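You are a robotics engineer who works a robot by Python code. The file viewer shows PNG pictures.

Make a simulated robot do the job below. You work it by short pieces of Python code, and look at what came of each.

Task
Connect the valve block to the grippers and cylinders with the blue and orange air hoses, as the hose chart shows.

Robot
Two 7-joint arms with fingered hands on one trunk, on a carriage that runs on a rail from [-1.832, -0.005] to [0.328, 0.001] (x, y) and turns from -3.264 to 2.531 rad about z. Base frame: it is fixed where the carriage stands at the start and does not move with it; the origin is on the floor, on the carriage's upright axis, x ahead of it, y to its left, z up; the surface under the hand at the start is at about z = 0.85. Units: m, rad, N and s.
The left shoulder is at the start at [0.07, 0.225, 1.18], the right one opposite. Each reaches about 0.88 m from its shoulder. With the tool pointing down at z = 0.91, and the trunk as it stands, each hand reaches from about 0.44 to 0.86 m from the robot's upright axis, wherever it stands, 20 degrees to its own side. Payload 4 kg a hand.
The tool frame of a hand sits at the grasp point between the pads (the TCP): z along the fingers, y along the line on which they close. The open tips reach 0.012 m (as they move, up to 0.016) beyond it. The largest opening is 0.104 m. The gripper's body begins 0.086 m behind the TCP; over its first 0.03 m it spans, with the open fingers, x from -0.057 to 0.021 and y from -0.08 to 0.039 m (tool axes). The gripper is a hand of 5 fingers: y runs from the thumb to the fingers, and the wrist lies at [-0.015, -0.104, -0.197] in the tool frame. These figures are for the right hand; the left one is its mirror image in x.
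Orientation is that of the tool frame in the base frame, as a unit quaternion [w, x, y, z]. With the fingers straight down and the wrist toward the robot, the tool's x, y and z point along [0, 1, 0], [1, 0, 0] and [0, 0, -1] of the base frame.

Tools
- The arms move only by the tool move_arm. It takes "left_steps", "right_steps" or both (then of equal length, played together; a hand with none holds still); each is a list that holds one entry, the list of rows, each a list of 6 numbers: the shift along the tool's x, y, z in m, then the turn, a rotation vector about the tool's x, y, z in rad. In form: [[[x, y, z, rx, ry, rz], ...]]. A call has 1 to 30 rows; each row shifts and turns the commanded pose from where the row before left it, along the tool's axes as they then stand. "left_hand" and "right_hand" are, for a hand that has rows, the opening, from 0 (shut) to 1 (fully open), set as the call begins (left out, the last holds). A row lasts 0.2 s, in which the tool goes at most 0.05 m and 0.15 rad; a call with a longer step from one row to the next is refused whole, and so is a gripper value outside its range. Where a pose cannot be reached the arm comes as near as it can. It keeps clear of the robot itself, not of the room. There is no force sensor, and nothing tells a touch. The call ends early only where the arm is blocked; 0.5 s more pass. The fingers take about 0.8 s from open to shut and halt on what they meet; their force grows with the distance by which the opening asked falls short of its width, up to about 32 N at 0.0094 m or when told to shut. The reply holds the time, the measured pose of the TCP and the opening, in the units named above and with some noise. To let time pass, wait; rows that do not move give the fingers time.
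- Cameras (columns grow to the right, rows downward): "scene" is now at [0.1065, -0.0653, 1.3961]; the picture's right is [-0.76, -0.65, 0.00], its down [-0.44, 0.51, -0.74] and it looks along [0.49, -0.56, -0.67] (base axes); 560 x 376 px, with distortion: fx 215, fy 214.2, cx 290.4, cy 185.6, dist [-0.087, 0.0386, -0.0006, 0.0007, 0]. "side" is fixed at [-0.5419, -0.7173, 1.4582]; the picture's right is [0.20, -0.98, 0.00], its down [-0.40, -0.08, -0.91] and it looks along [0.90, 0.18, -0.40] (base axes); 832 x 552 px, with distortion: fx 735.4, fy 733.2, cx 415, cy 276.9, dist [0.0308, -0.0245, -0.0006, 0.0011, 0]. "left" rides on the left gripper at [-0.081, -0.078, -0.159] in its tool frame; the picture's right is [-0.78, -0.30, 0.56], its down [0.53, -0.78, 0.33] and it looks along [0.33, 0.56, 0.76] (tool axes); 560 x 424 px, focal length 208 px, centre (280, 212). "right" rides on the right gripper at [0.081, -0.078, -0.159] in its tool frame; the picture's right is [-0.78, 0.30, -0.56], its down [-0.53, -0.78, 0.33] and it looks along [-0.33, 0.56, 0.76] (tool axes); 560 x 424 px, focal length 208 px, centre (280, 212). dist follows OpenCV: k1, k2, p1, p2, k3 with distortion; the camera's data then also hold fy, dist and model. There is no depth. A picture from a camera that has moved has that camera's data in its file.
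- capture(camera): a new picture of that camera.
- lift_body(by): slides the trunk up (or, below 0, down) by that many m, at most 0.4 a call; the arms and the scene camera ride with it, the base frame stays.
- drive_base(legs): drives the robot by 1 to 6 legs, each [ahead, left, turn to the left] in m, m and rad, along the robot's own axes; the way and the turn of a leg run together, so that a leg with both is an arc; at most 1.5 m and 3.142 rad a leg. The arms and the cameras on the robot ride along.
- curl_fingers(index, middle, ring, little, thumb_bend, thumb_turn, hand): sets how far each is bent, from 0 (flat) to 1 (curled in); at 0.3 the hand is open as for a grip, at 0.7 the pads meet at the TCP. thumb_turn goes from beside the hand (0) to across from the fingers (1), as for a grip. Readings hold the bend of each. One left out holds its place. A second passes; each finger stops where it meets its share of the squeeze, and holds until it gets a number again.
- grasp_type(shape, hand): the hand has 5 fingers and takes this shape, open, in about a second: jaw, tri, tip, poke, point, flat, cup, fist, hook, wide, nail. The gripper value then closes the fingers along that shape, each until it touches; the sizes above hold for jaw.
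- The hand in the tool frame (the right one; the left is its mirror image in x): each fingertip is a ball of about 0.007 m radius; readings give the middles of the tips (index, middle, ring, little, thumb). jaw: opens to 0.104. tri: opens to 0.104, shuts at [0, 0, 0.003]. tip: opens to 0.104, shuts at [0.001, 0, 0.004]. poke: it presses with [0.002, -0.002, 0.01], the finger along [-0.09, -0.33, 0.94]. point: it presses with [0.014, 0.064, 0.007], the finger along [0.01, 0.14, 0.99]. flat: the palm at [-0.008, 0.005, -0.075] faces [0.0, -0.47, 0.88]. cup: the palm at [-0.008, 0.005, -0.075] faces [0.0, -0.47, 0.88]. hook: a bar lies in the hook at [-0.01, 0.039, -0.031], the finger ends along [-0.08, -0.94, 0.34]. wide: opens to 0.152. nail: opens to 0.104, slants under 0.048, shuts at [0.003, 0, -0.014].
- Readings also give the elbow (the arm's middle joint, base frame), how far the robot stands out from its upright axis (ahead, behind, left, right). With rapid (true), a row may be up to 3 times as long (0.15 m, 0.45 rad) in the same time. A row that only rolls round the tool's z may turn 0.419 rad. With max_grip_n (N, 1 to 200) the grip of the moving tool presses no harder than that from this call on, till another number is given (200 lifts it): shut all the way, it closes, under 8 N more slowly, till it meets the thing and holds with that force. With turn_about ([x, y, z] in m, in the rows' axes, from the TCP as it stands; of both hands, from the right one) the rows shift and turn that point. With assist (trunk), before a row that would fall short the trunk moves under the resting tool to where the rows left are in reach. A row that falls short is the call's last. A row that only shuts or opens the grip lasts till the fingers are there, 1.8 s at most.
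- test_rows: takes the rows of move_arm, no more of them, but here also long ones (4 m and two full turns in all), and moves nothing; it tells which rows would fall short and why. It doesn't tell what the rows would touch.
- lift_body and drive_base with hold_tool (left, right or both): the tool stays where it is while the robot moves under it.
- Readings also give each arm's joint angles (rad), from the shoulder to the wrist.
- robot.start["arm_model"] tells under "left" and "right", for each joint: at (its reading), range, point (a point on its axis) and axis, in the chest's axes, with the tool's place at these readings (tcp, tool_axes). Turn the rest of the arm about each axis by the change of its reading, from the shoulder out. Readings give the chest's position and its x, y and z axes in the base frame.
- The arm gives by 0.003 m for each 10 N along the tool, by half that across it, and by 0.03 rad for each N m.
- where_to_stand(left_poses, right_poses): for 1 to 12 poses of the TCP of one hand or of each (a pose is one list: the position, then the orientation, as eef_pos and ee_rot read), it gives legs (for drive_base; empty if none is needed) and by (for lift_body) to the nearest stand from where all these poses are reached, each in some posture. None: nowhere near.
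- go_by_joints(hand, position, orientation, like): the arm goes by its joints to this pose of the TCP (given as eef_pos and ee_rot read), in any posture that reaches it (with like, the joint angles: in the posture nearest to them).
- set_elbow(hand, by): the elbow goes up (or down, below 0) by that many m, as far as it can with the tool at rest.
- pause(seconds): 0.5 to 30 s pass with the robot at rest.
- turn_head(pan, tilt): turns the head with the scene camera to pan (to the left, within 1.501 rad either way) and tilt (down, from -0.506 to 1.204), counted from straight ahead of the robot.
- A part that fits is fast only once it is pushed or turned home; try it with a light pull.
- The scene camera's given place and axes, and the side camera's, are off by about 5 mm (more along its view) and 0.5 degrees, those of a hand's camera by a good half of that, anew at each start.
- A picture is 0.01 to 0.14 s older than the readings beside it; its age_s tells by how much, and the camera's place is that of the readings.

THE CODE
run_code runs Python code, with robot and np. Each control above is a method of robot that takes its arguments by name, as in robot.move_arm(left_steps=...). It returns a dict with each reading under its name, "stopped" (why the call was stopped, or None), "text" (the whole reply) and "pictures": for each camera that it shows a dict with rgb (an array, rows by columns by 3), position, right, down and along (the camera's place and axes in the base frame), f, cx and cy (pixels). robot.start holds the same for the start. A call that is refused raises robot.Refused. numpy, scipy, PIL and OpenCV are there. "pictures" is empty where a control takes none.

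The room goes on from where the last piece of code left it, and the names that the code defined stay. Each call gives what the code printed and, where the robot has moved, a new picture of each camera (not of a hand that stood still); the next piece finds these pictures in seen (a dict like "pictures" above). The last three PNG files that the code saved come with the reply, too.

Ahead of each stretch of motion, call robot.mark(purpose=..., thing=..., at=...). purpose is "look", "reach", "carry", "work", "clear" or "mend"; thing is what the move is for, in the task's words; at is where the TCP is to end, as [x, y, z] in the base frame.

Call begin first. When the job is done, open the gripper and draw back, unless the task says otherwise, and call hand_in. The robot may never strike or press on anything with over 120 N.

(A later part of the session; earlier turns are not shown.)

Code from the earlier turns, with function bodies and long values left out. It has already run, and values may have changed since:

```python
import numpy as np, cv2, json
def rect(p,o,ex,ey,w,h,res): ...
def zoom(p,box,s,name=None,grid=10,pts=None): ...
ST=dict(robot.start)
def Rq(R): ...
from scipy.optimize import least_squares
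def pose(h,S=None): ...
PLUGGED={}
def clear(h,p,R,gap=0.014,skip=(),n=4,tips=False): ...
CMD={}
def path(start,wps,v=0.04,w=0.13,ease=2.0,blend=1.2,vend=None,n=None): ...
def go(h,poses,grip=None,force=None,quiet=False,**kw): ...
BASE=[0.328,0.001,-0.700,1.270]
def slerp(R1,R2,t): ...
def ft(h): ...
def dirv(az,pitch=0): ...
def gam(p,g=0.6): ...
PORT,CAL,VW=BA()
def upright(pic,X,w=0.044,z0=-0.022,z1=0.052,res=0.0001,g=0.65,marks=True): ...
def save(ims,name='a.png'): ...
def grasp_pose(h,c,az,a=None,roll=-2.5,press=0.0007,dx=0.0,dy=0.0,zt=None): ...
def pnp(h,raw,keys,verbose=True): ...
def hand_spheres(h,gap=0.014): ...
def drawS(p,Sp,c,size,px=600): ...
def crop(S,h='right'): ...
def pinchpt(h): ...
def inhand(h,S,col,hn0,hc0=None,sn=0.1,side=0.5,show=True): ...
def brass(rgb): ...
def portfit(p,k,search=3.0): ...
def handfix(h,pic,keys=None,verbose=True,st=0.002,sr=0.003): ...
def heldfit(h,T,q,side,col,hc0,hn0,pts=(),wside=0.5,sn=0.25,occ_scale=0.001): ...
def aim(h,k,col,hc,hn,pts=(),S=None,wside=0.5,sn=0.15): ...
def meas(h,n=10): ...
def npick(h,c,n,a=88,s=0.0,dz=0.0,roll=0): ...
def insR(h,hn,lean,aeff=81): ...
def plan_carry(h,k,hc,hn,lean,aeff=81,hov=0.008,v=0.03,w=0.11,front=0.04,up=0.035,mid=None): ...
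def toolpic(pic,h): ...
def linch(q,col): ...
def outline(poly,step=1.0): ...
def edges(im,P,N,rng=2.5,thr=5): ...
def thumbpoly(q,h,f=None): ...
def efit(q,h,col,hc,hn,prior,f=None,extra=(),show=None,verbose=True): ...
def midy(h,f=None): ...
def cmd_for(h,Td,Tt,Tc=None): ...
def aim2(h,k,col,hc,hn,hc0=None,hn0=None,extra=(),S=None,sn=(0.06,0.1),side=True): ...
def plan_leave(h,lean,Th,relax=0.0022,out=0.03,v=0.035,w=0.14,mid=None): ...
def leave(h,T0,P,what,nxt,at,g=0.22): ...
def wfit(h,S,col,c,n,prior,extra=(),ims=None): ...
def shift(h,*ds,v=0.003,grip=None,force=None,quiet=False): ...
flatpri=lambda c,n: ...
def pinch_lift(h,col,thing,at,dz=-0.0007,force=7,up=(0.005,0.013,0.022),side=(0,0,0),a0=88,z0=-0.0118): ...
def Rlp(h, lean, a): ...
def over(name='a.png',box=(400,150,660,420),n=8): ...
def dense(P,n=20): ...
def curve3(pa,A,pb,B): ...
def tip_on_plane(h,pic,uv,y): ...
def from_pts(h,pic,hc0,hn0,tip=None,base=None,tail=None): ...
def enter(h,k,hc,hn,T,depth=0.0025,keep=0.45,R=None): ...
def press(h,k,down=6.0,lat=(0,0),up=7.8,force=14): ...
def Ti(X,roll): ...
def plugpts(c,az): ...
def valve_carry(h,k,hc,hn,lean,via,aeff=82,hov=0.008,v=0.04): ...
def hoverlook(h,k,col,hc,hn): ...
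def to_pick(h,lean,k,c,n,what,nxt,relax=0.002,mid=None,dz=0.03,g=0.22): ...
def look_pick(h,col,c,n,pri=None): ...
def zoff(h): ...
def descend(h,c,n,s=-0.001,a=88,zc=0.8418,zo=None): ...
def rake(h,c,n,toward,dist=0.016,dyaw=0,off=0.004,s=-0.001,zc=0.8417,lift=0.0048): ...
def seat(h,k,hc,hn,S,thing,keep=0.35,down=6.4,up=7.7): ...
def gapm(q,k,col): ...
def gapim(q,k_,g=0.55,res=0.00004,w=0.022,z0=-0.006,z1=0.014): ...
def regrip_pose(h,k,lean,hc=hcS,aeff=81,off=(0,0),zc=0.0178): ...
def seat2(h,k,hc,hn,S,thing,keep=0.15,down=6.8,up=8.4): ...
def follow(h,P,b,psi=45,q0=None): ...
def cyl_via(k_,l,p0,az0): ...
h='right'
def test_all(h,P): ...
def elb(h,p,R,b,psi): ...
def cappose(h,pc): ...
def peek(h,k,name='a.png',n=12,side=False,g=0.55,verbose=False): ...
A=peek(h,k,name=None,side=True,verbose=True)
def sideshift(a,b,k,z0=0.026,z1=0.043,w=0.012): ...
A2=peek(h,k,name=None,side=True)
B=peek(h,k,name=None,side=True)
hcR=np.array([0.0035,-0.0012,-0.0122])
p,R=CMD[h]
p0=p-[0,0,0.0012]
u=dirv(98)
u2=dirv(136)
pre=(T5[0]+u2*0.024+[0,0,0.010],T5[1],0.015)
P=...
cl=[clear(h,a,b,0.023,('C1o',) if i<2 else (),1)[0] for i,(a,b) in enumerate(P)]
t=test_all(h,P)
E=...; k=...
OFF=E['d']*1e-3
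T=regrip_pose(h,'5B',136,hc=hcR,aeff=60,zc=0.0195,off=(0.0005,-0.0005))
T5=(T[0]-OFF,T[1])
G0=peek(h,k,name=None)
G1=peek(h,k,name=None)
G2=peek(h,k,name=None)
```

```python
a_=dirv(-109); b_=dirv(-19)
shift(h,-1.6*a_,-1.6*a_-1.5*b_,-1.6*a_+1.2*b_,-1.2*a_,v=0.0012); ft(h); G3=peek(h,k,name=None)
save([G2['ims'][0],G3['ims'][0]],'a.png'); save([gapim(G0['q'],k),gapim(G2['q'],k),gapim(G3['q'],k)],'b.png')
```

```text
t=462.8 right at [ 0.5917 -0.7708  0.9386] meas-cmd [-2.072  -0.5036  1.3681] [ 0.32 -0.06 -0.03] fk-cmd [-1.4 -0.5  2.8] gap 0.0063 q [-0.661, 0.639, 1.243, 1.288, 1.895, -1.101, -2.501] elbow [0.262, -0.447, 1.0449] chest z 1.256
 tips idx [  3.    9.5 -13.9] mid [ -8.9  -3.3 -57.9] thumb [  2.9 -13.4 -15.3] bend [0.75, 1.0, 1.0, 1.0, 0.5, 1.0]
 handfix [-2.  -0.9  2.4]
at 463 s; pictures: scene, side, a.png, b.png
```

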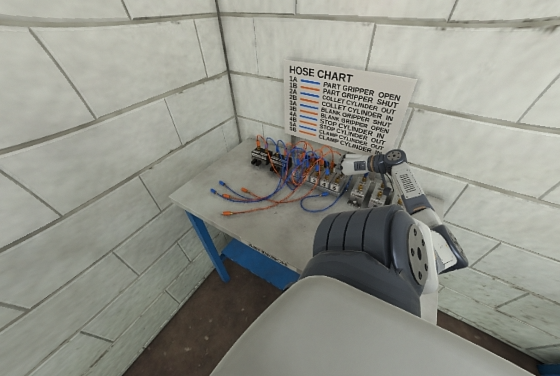

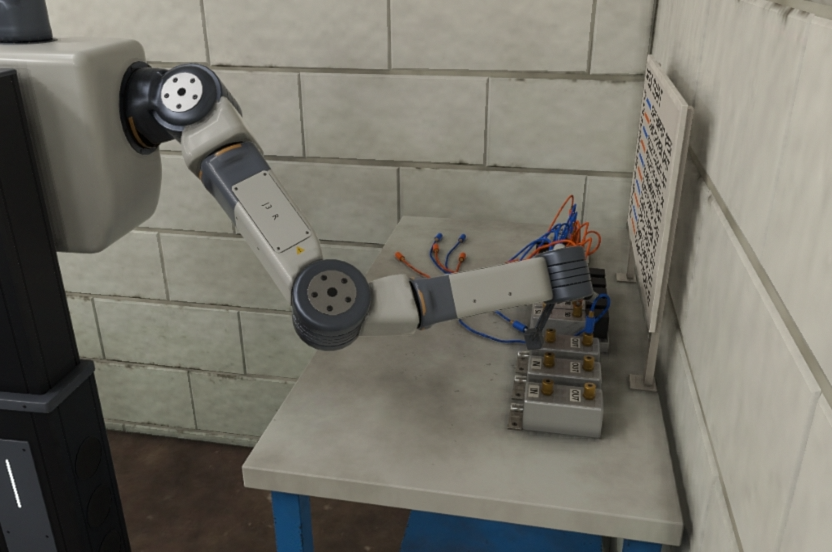

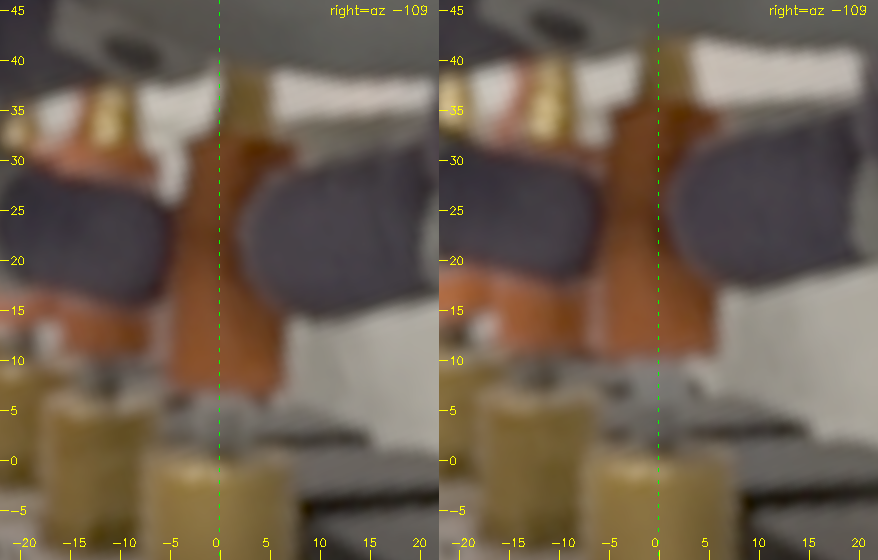

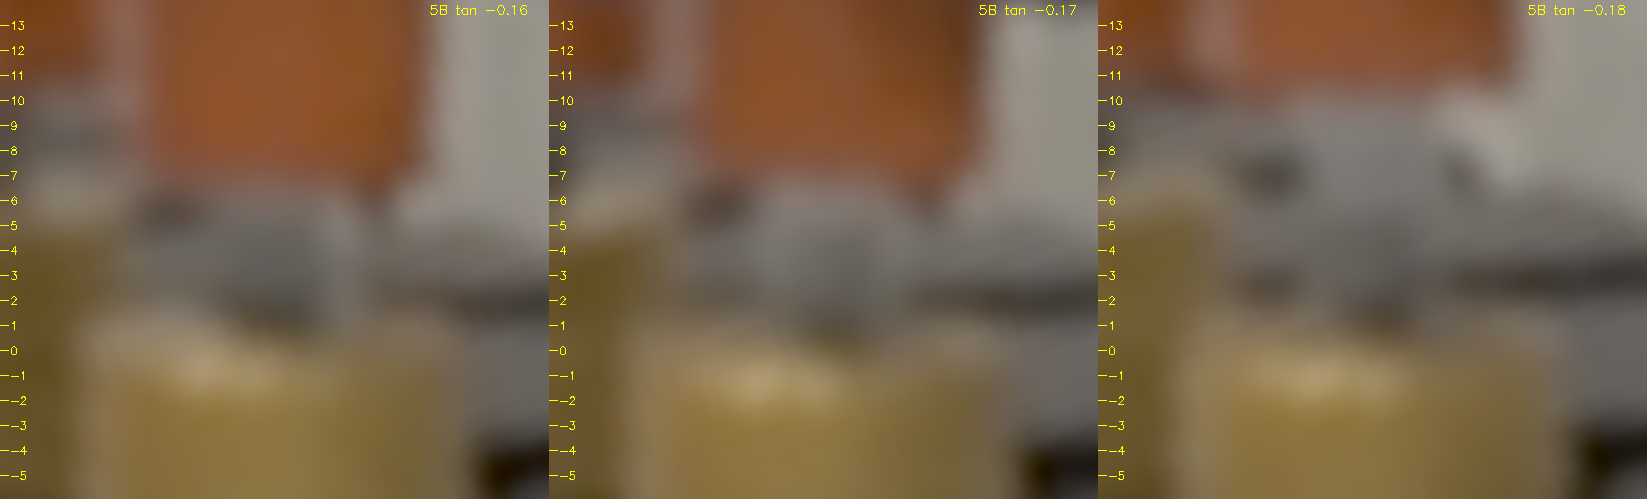

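```python
shift(h,(0,0,4.0),v=0.003); S=peek(h,k,name=None,n=24); ft(h)
q=toolpic(S[h],h); z=zoom(gam(q,.55),(245,213,317,275),10,grid=5)
save([z,upright(S['q'],PORT[k],w=0.044,z0=-0.010,z1=0.052,g=0.5)],'a.png'); save([gapim(S['q'],k,z0=-0.002,z1=0.02,g=0.5)],'b.png')
print('pinch-port',((S['T'][0]+S['T'][1]@hcR-PORT[k])*1e3).round(1))
```

```text
t=463.7 right at [ 0.5919 -0.7703  0.9435] meas-cmd [-1.872  -0.0036  2.2681] [ 0.32 -0.06 -0.03] fk-cmd [-1.2 -0.8  2.5] gap 0.0063 q [-0.665, 0.641, 1.248, 1.295, 1.894, -1.101, -2.492] elbow [0.2608, -0.4444, 1.0455] chest z 1.256
 handfix [-1.8 -0.9  2. ]
 tips idx [  3.    9.5 -13.9] mid [ -8.9  -3.3 -57.9] thumb [  2.9 -13.4 -15.3] bend [0.75, 1.0, 1.0, 1.0, 0.5, 1.0]
pinch-port [ 0.   1.5 27.1]
at 464 s; pictures: scene, right, side, a.png, b.png
```

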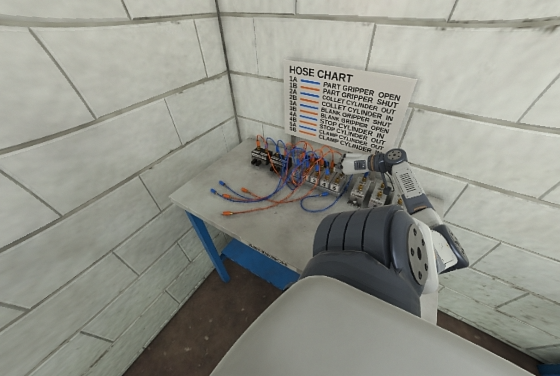

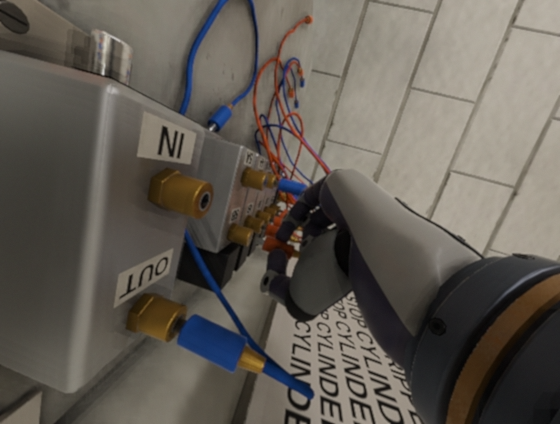

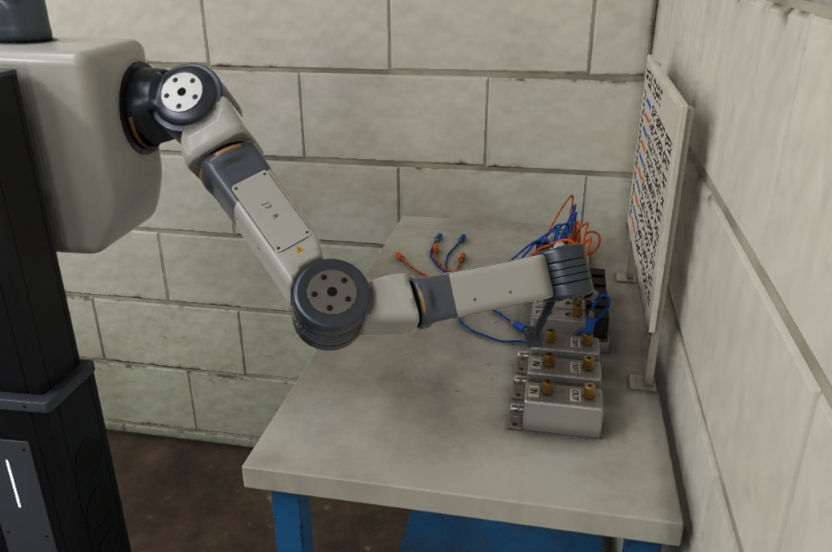

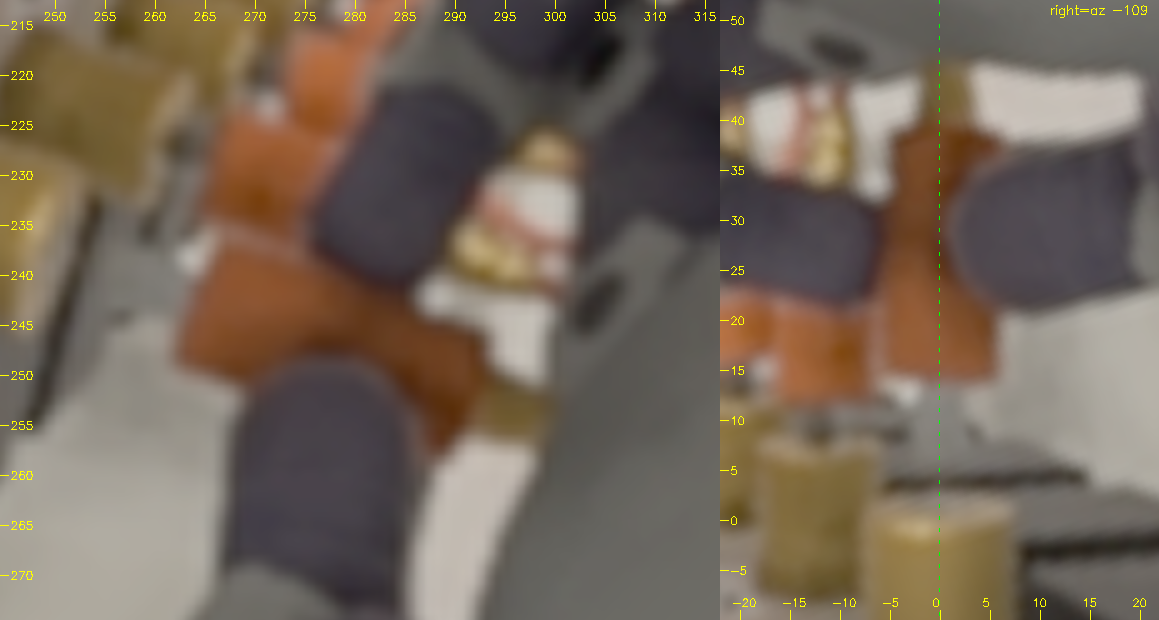

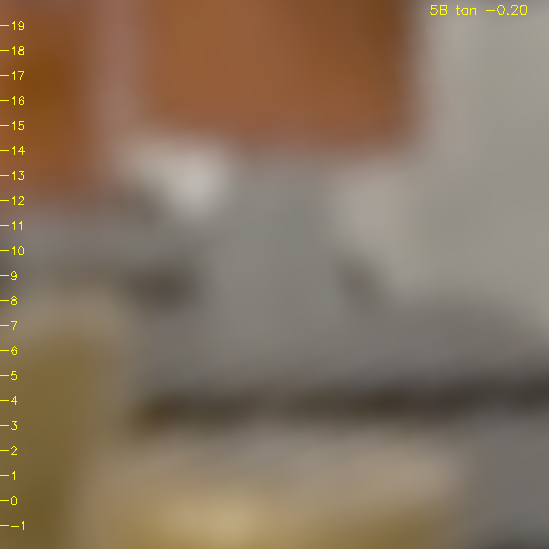

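```python
robot.mark(purpose='work',thing='orange hose plug into valve port 5B',at=[float(x) for x in (CMD[h][0]+[-0.002,0.001,-0.013]).round(3)])
d0=2.0; z_=np.array([0,0,1.])
shift(h,-5.4*z_,-7.0*z_-2.3*b_-0.3*a_,v=0.002); E=peek(h,k,name=None,n=24); print('give',E['d'][2]-d0); ft(h)
save([S['ims'][0],E['ims'][0]],'a.png'); save([gapim(E['q'],k)],'b.png')
```

```text
t=465.1 right at [ 0.5907 -0.7704  0.937 ] meas-cmd [-0.995  -1.1361  2.7681] [ 0.32 -0.06 -0.03] fk-cmd [-0.1 -0.6  4. ] gap 0.0065 q [-0.656, 0.634, 1.243, 1.286, 1.894, -1.103, -2.506] elbow [0.2624, -0.4434, 1.0449] chest z 1.256
 handfix [-1.  -1.   3.2]
give 1.2244641233721838
 tips idx [  3.    9.5 -13.9] mid [ -8.9  -3.3 -57.9] thumb [  2.4 -13.4 -15.3] bend [0.75, 1.0, 1.0, 1.0, 0.5, 1.0]
at 465 s; pictures: scene, right, side, a.png, b.png
```

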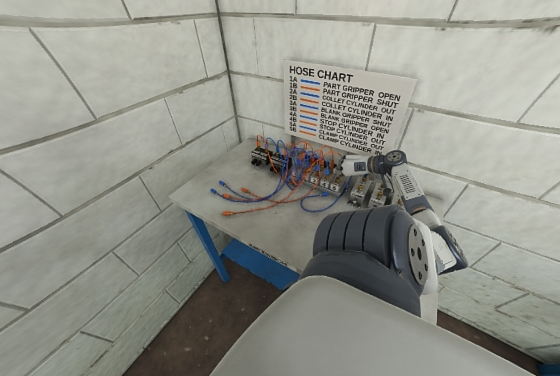

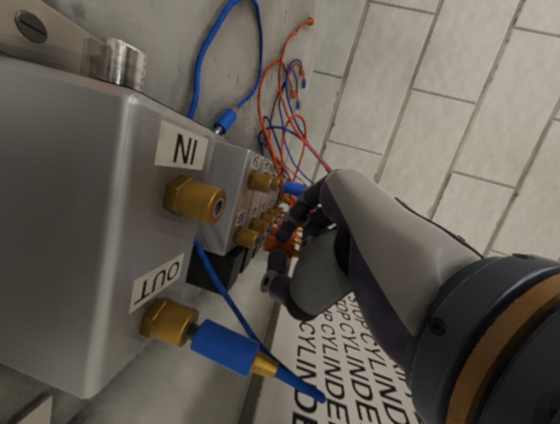

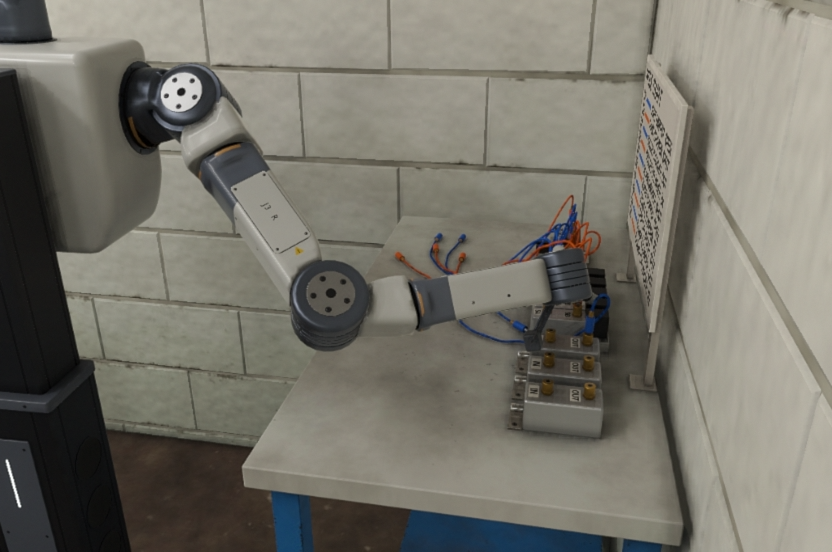

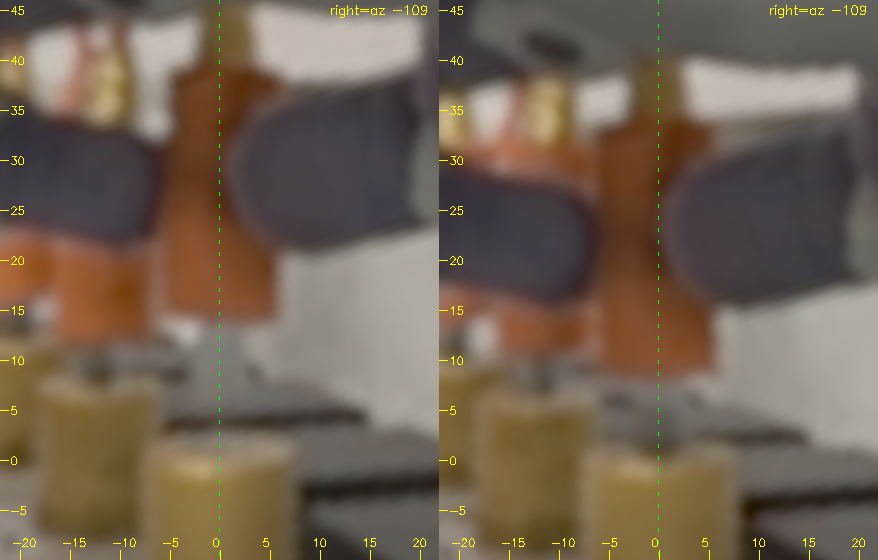

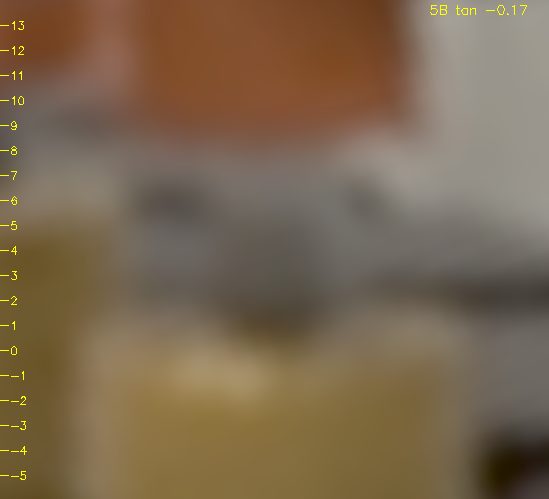

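```python
shift(h,-5.5*z_+0.6*dirv(-44),v=0.002,grip=0,force=12); A=peek(h,k,name=None,n=24); print('give',A['d'][2]-d0); ft(h)
save([E['ims'][0],A['ims'][0]],'a.png'); save([gapim(E['q'],k),gapim(A['q'],k)],'b.png')
```

```text
t=466.1 right at [ 0.5902 -0.7696  0.9346] meas-cmd [-1.9266  0.0807  5.8681] [ 0.04 -0.06 -0.03] fk-cmd [-1.2 -1.   5.3] gap 0.0065 q [-0.651, 0.632, 1.239, 1.278, 1.892, -1.105, -2.517] elbow [0.2627, -0.4433, 1.0429] chest z 1.2556
 handfix [-0.7 -0.   5.1]
give 3.145147131928929
 tips idx [  4.    8.4 -13.9] mid [ -8.9  -3.3 -57.9] thumb [  0.8 -12.9 -14.6] bend [0.75, 1.0, 1.0, 1.0, 0.5, 1.0]
at 466 s; pictures: scene, right, side, a.png, b.png
```

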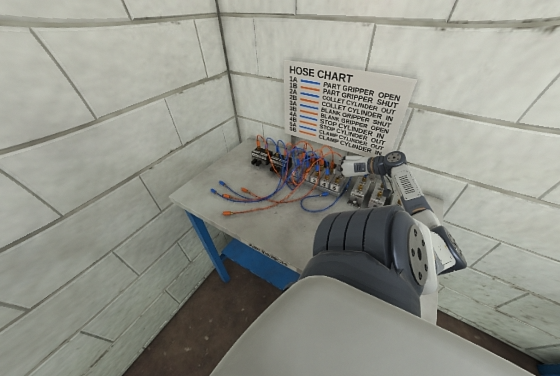

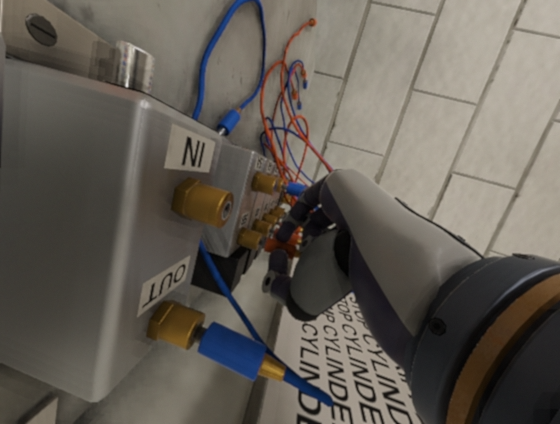

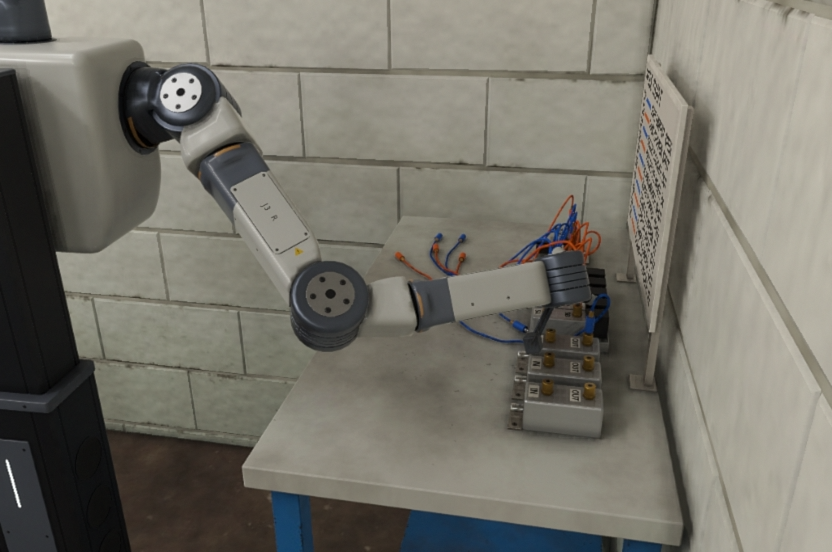

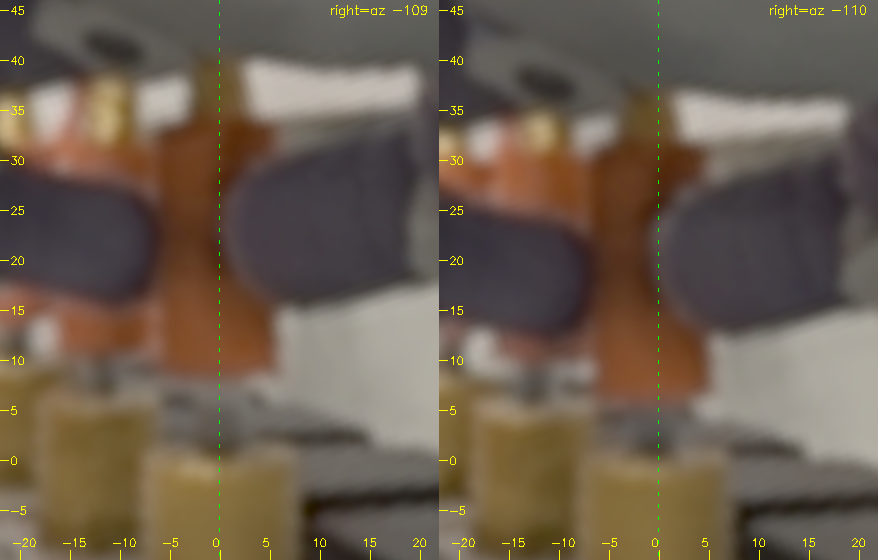

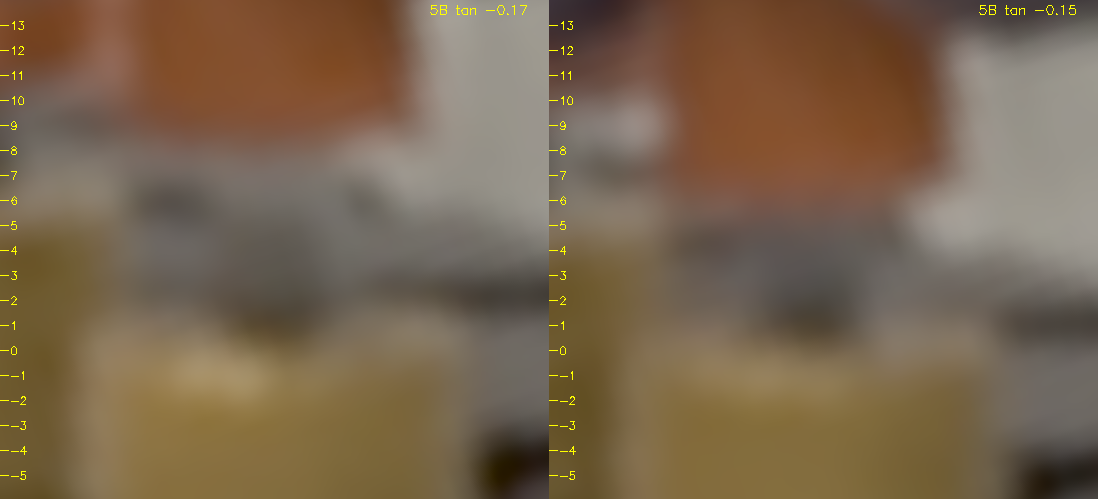

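```python
shift(h,-3.0*z_+0.3*a_,v=0.0015,grip=0,force=14); A2=peek(h,k,name=None,n=24); print('give',A2['d'][2]-d0); ft(h)
save([A['ims'][0],A2['ims'][0]],'a.png'); save([gapim(A['q'],k),gapim(A2['q'],k),gapim(A2['q'],'4B')],'b.png')
```

```text
t=467.2 right at [ 0.5903 -0.7703  0.9317] meas-cmd [-1.7289 -0.3356  5.9681] [ 0.05 -0.17  0.14] fk-cmd [-1.3  0.9  7.1] gap 0.0058 q [-0.646, 0.63, 1.237, 1.274, 1.892, -1.105, -2.525] elbow [0.2627, -0.4437, 1.0424] chest z 1.2557
 handfix [-2.3  0.2  7.2]
give 5.2075771362558605
 tips idx [  4.1   9.  -12.4] mid [ -9.   -3.2 -59.3] thumb [  0.8 -12.9 -14.6] bend [0.75, 1.0, 1.0, 1.0, 0.5, 1.0]
at 467 s; pictures: scene, side, a.png, b.png
```

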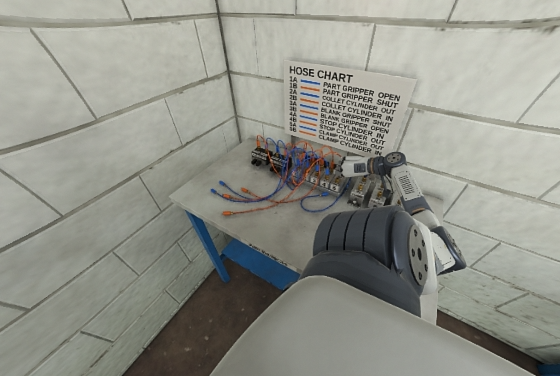

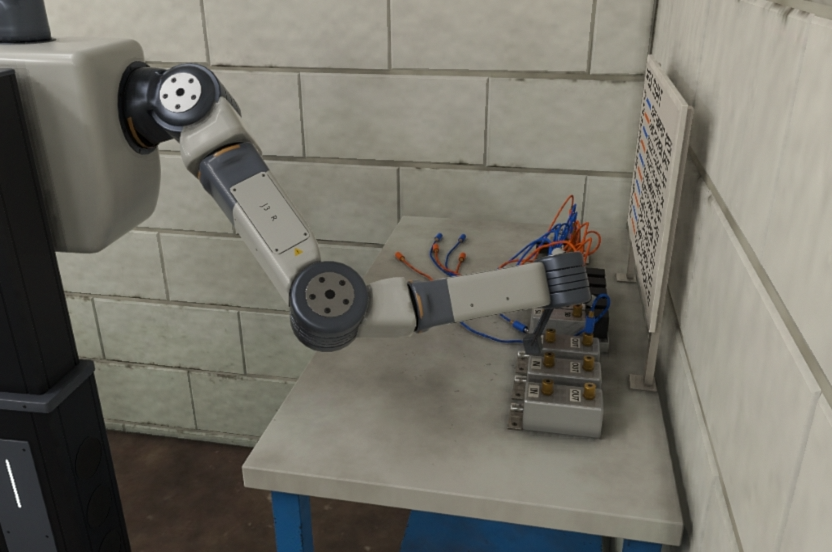

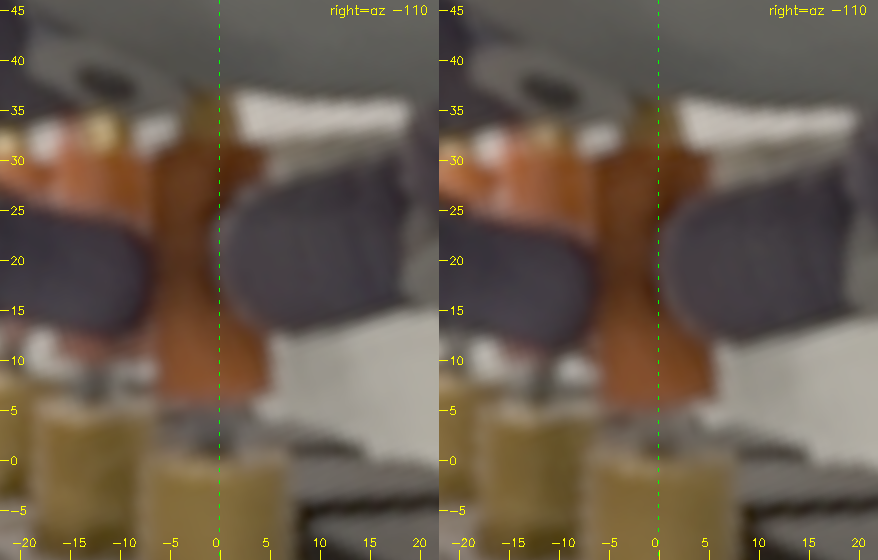

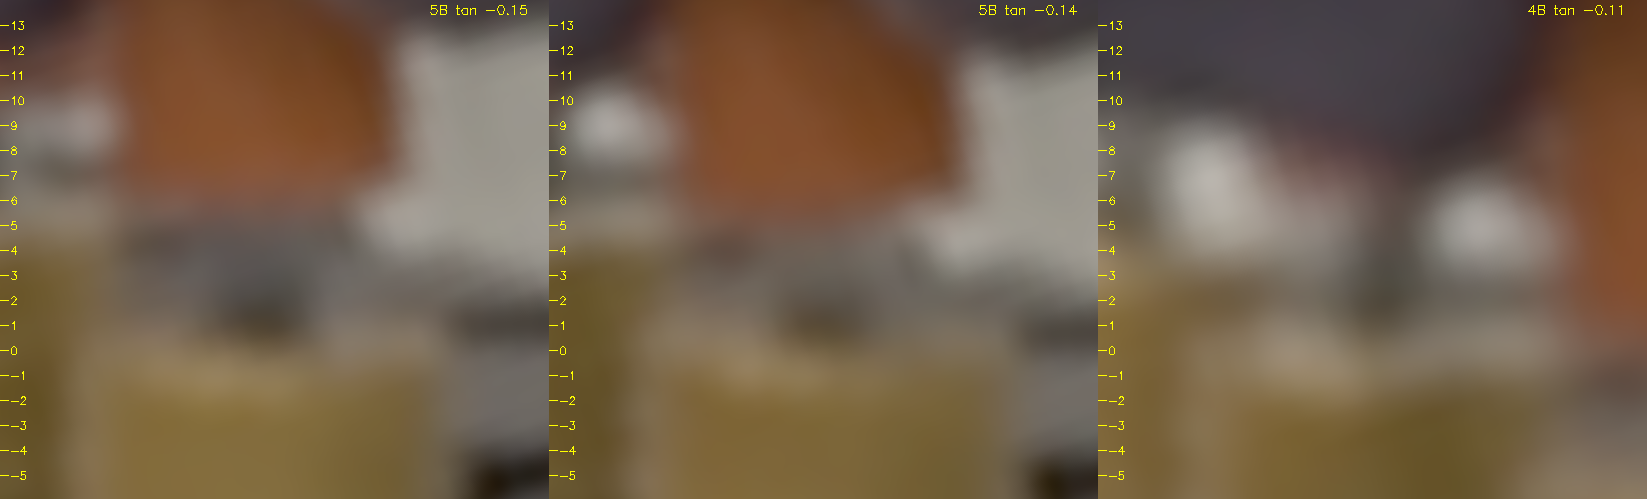

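```python
shift(h,-1.6*z_,v=0.001); A3=peek(h,k,name=None,n=24); print('give',A3['d'][2]-d0); ft(h)
save([A2['ims'][0],A3['ims'][0]],'a.png'); save([gapim(A2['q'],k),gapim(A3['q'],k)],'b.png')
```

```text
t=467.9 right at [ 0.5899 -0.7698  0.9323] meas-cmd [-2.1289  0.1644  8.1681] [ 0.05 -0.17  0.14] fk-cmd [-1.3  0.8  7.9] gap 0.0058 q [-0.644, 0.63, 1.236, 1.271, 1.892, -1.105, -2.527] elbow [0.2663, -0.446, 1.0399] chest z 1.2557
 handfix [-1.7  0.4  8. ]
give 5.988755830153904
 tips idx [  4.1   9.  -12.4] mid [ -9.   -3.2 -59.3] thumb [  0.8 -12.9 -14.6] bend [0.75, 1.0, 1.0, 1.0, 0.5, 1.0]
at 468 s; pictures: scene, side, a.png, b.png
```

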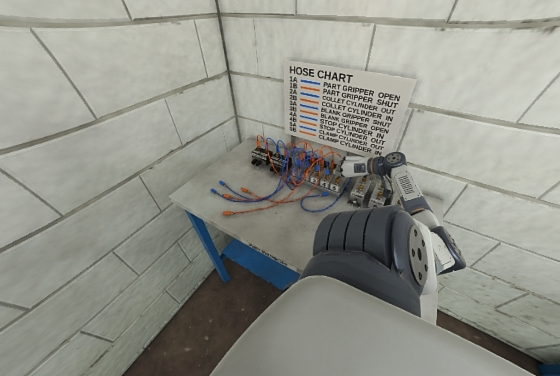

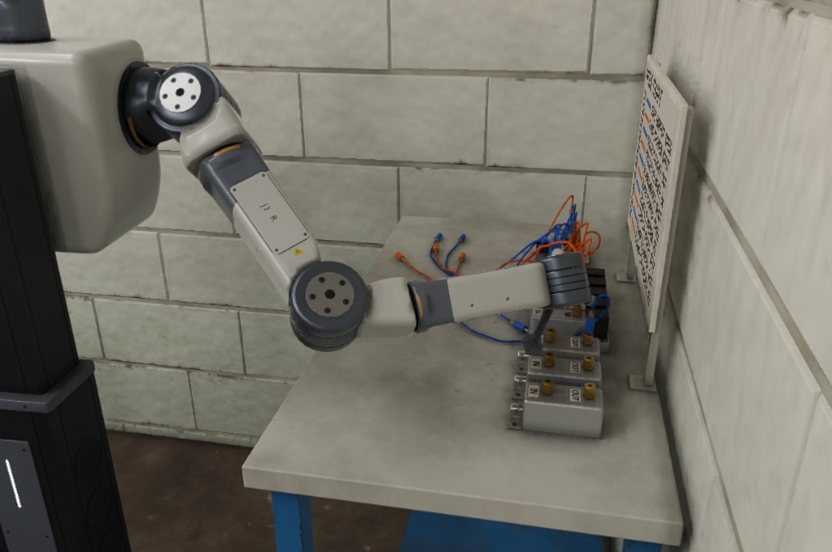

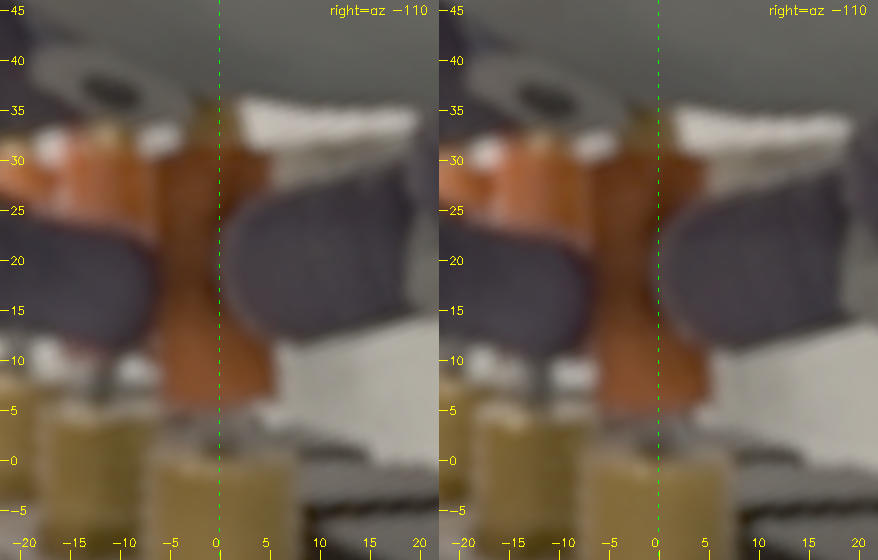

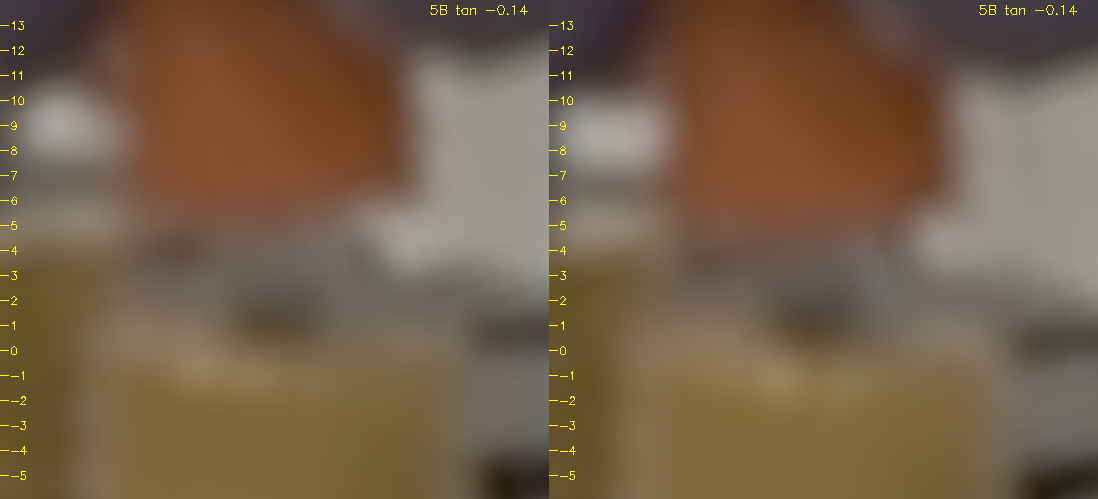

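```python
shift(h,9.0*z_,v=0.004); B=peek(h,k,name=None,n=24); print('give',B['d'][2]-d0); ft(h)
shift(h,-1.0*a_,-1.0*b_,1.0*a_,1.0*b_,0*a_,v=0.0015); B2=peek(h,k,name=None,n=24); print('give',B2['d'][2]-d0)
save([A3['ims'][0],B['ims'][0],B2['ims'][0]],'a.png'); save([gapim(A3['q'],k),gapim(B['q'],k),gapim(B2['q'],k)],'b.png')
```

```text
t=468.9 right at [ 0.5902 -0.7711  0.9338] meas-cmd [-1.8289 -1.1356  0.6681] [ 0.47  0.15 -0.13] fk-cmd [-1.5 -1.   0.5] gap 0.0055 q [-0.649, 0.634, 1.241, 1.278, 1.888, -1.108, -2.512] elbow [0.2627, -0.4431, 1.0423] chest z 1.255
 handfix [-1.5 -1.   1.1]
give -0.859623948681774
 tips idx [  4.1   9.  -12.4] mid [ -9.   -3.2 -59.3] thumb [  3.3 -13.2 -15.1] bend [0.75, 1.0, 1.0, 1.0, 0.5, 1.0]
t=470.2 right at [ 0.5904 -0.7712  0.9341] meas-cmd [-1.6289 -1.2356  0.9681] [ 0.32 -0.06 -0.03] fk-cmd [-1.8 -1.7  1.2] gap 0.0047 q [-0.649, 0.634, 1.243, 1.278, 1.888, -1.108, -2.513] elbow [0.2627, -0.4431, 1.0423] chest z 1.2551
 handfix [-0.8 -1.4  2.1]
give 0.14544406222882955
at 470 s; pictures: scene, side, a.png, b.png
```

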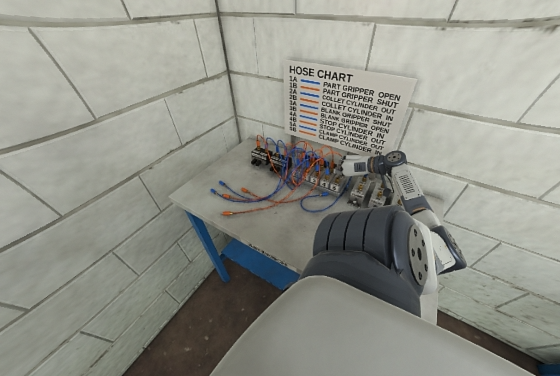

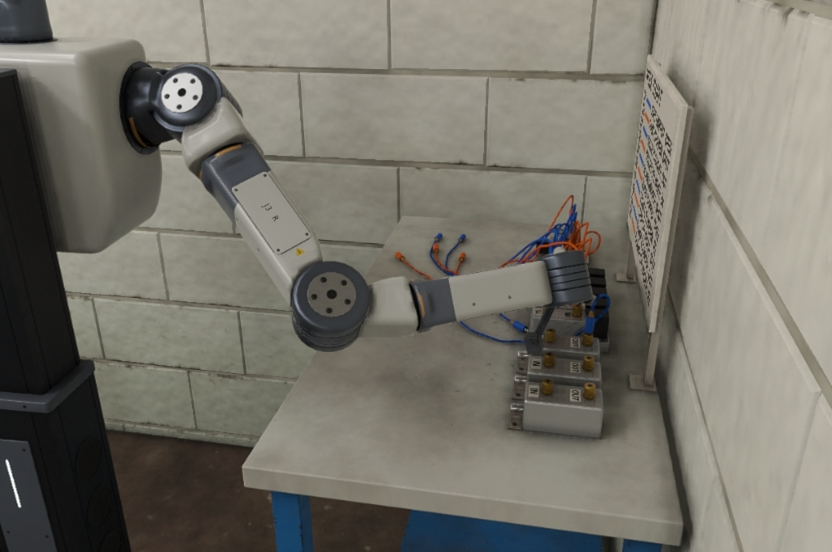

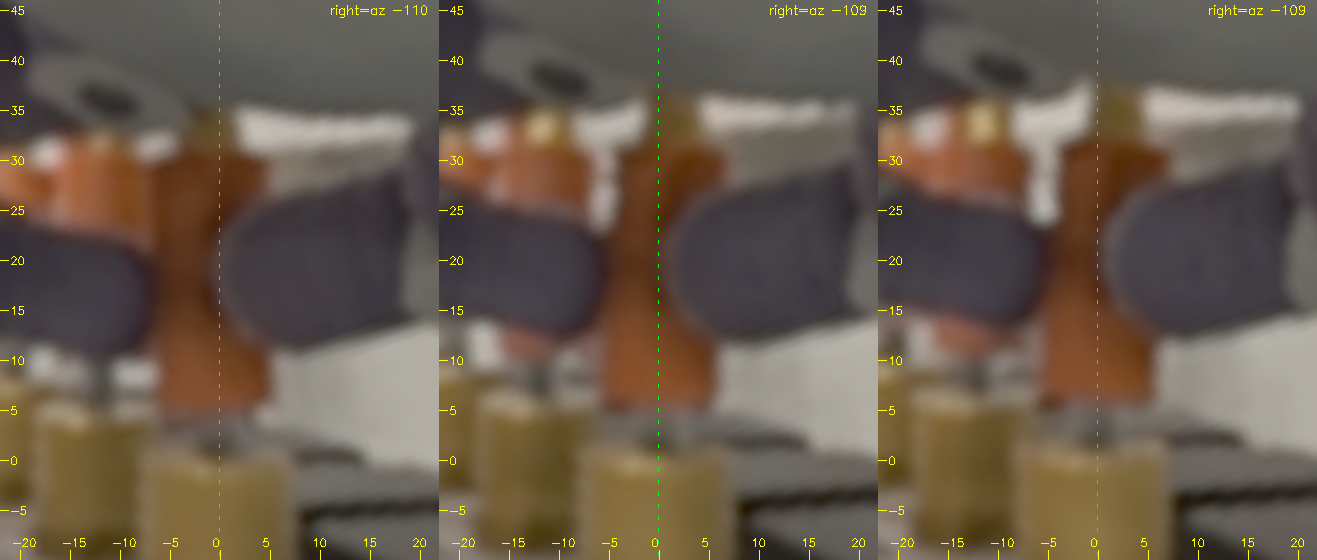

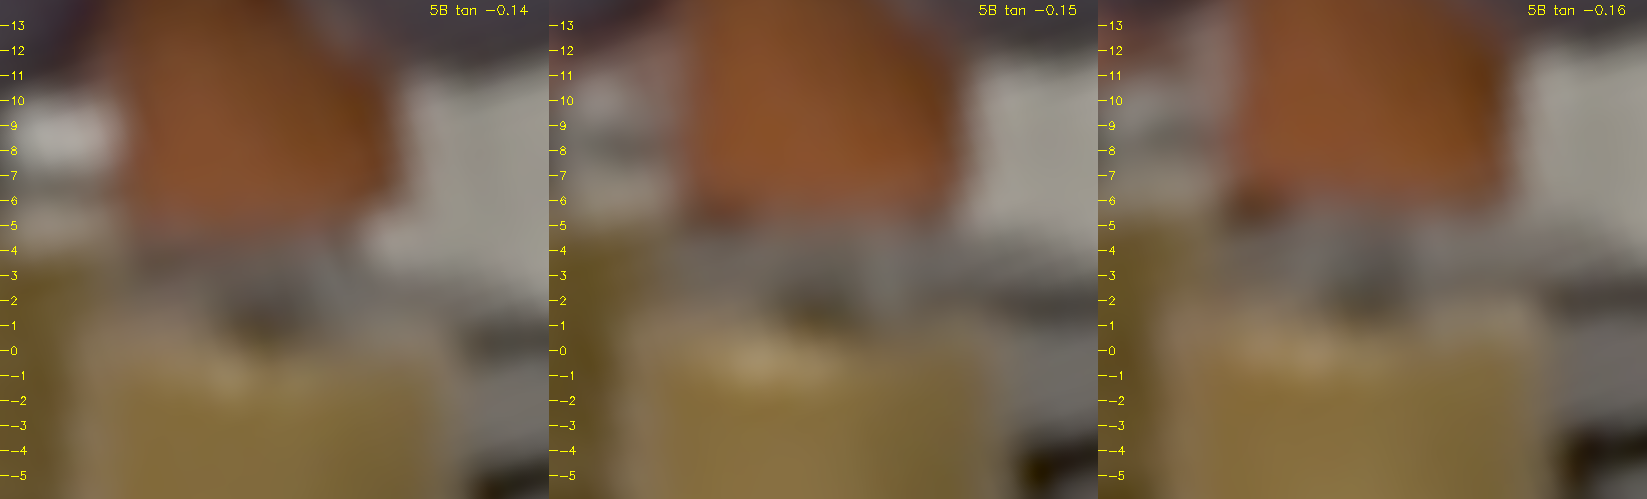

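```python
print(h,k,ST['t'],CMD[h][0],pose(h)[0],BASE,PLUGGED); ft(h)
X=peek(h,k,name=None,n=24,verbose=True); print('pinch-port',((X['T'][0]+X['T'][1]@hcR-PORT[k])*1e3).round(1))
save([X['ims'][0],cv2.resize(gapim(X['q'],k),(616,560))],'a.png')
```

```text
right 5B 470.2 [ 0.592  -0.77    0.9331] [ 0.5904 -0.7712  0.9341] [0.328, 0.001, np.float64(0.04490740958686391), 1.2545000000000002] {'G2b': 'o', 'G2a': 'b', 'G1b': 'b', 'G1a': 'o', '1B': 'o', '1A': 'b', '2B': 'o', '2A': 'b', '3B': 'o', '3A': 'b', '4B': 'o', '4A': 'b', '5B': 'o', 'C1o': 'b'}
 tips idx [  4.1   9.  -12.4] mid [ -9.   -3.2 -59.3] thumb [  3.3 -13.2 -15.1] bend [0.75, 1.0, 1.0, 1.0, 0.5, 1.0]
handfix [ 0.1 -0.2  1. ] [ 0.01  0.   -0.  ] [('5A', [0.1, 0.0])]
 handfix [-1.6 -1.7  2. ]
pinch-port [-1.5  1.  19.1]
at 470 s; pictures: a.png
```

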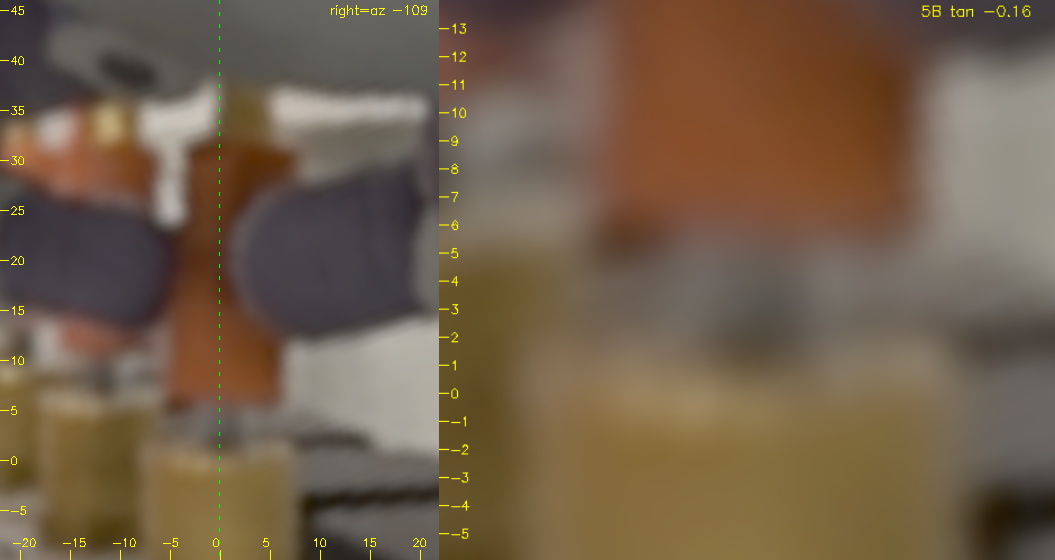

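```python
robot.mark(purpose='clear',thing='orange hose plug in valve port 5B',at=[float(x) for x in (CMD[h][0]+0.03*dirv(136)).round(3)])
go(h,[CMD[h]]*2,grip=0.22); F=peek(h,k,name=None,n=24,verbose=True); ft(h)
save([G0['ims'][0],X['ims'][0],F['ims'][0]],'a.png'); save([gapim(G0['q'],k),gapim(F['q'],k)],'b.png')
pc=F['q']; save([zoom(gam(pc,.65),(165,0,330,165),6,grid=20)],'c.png')
```

```text
t=471.8 right at [ 0.59   -0.7716  0.9363] meas-cmd [-2.0289 -1.6356  3.1681] [ 0.32 -0.06 -0.03] fk-cmd [-2.6 -0.8  1.6] gap 0.0241 q [-0.651, 0.632, 1.244, 1.281, 1.888, -1.108, -2.51] elbow [0.2627, -0.4431, 1.0423] chest z 1.2552
handfix [ 2.8  0.  -0.5] [ 0.03 -0.   -0.05] [('4A', [-0.2, 0.7]), ('5A', [0.6, 0.1]), ('5B', [-0.2, -0.7])]
 handfix [ 0.5 -1.2  1.9]
 tips idx [  2.   18.9 -13.5] mid [ -9.   -4.3 -48. ] thumb [  1.4 -19.2 -14.2] bend [0.71, 0.93, 0.96, 0.96, 0.5, 1.0]
at 472 s; pictures: scene, right, side, a.png, b.png, c.png
```

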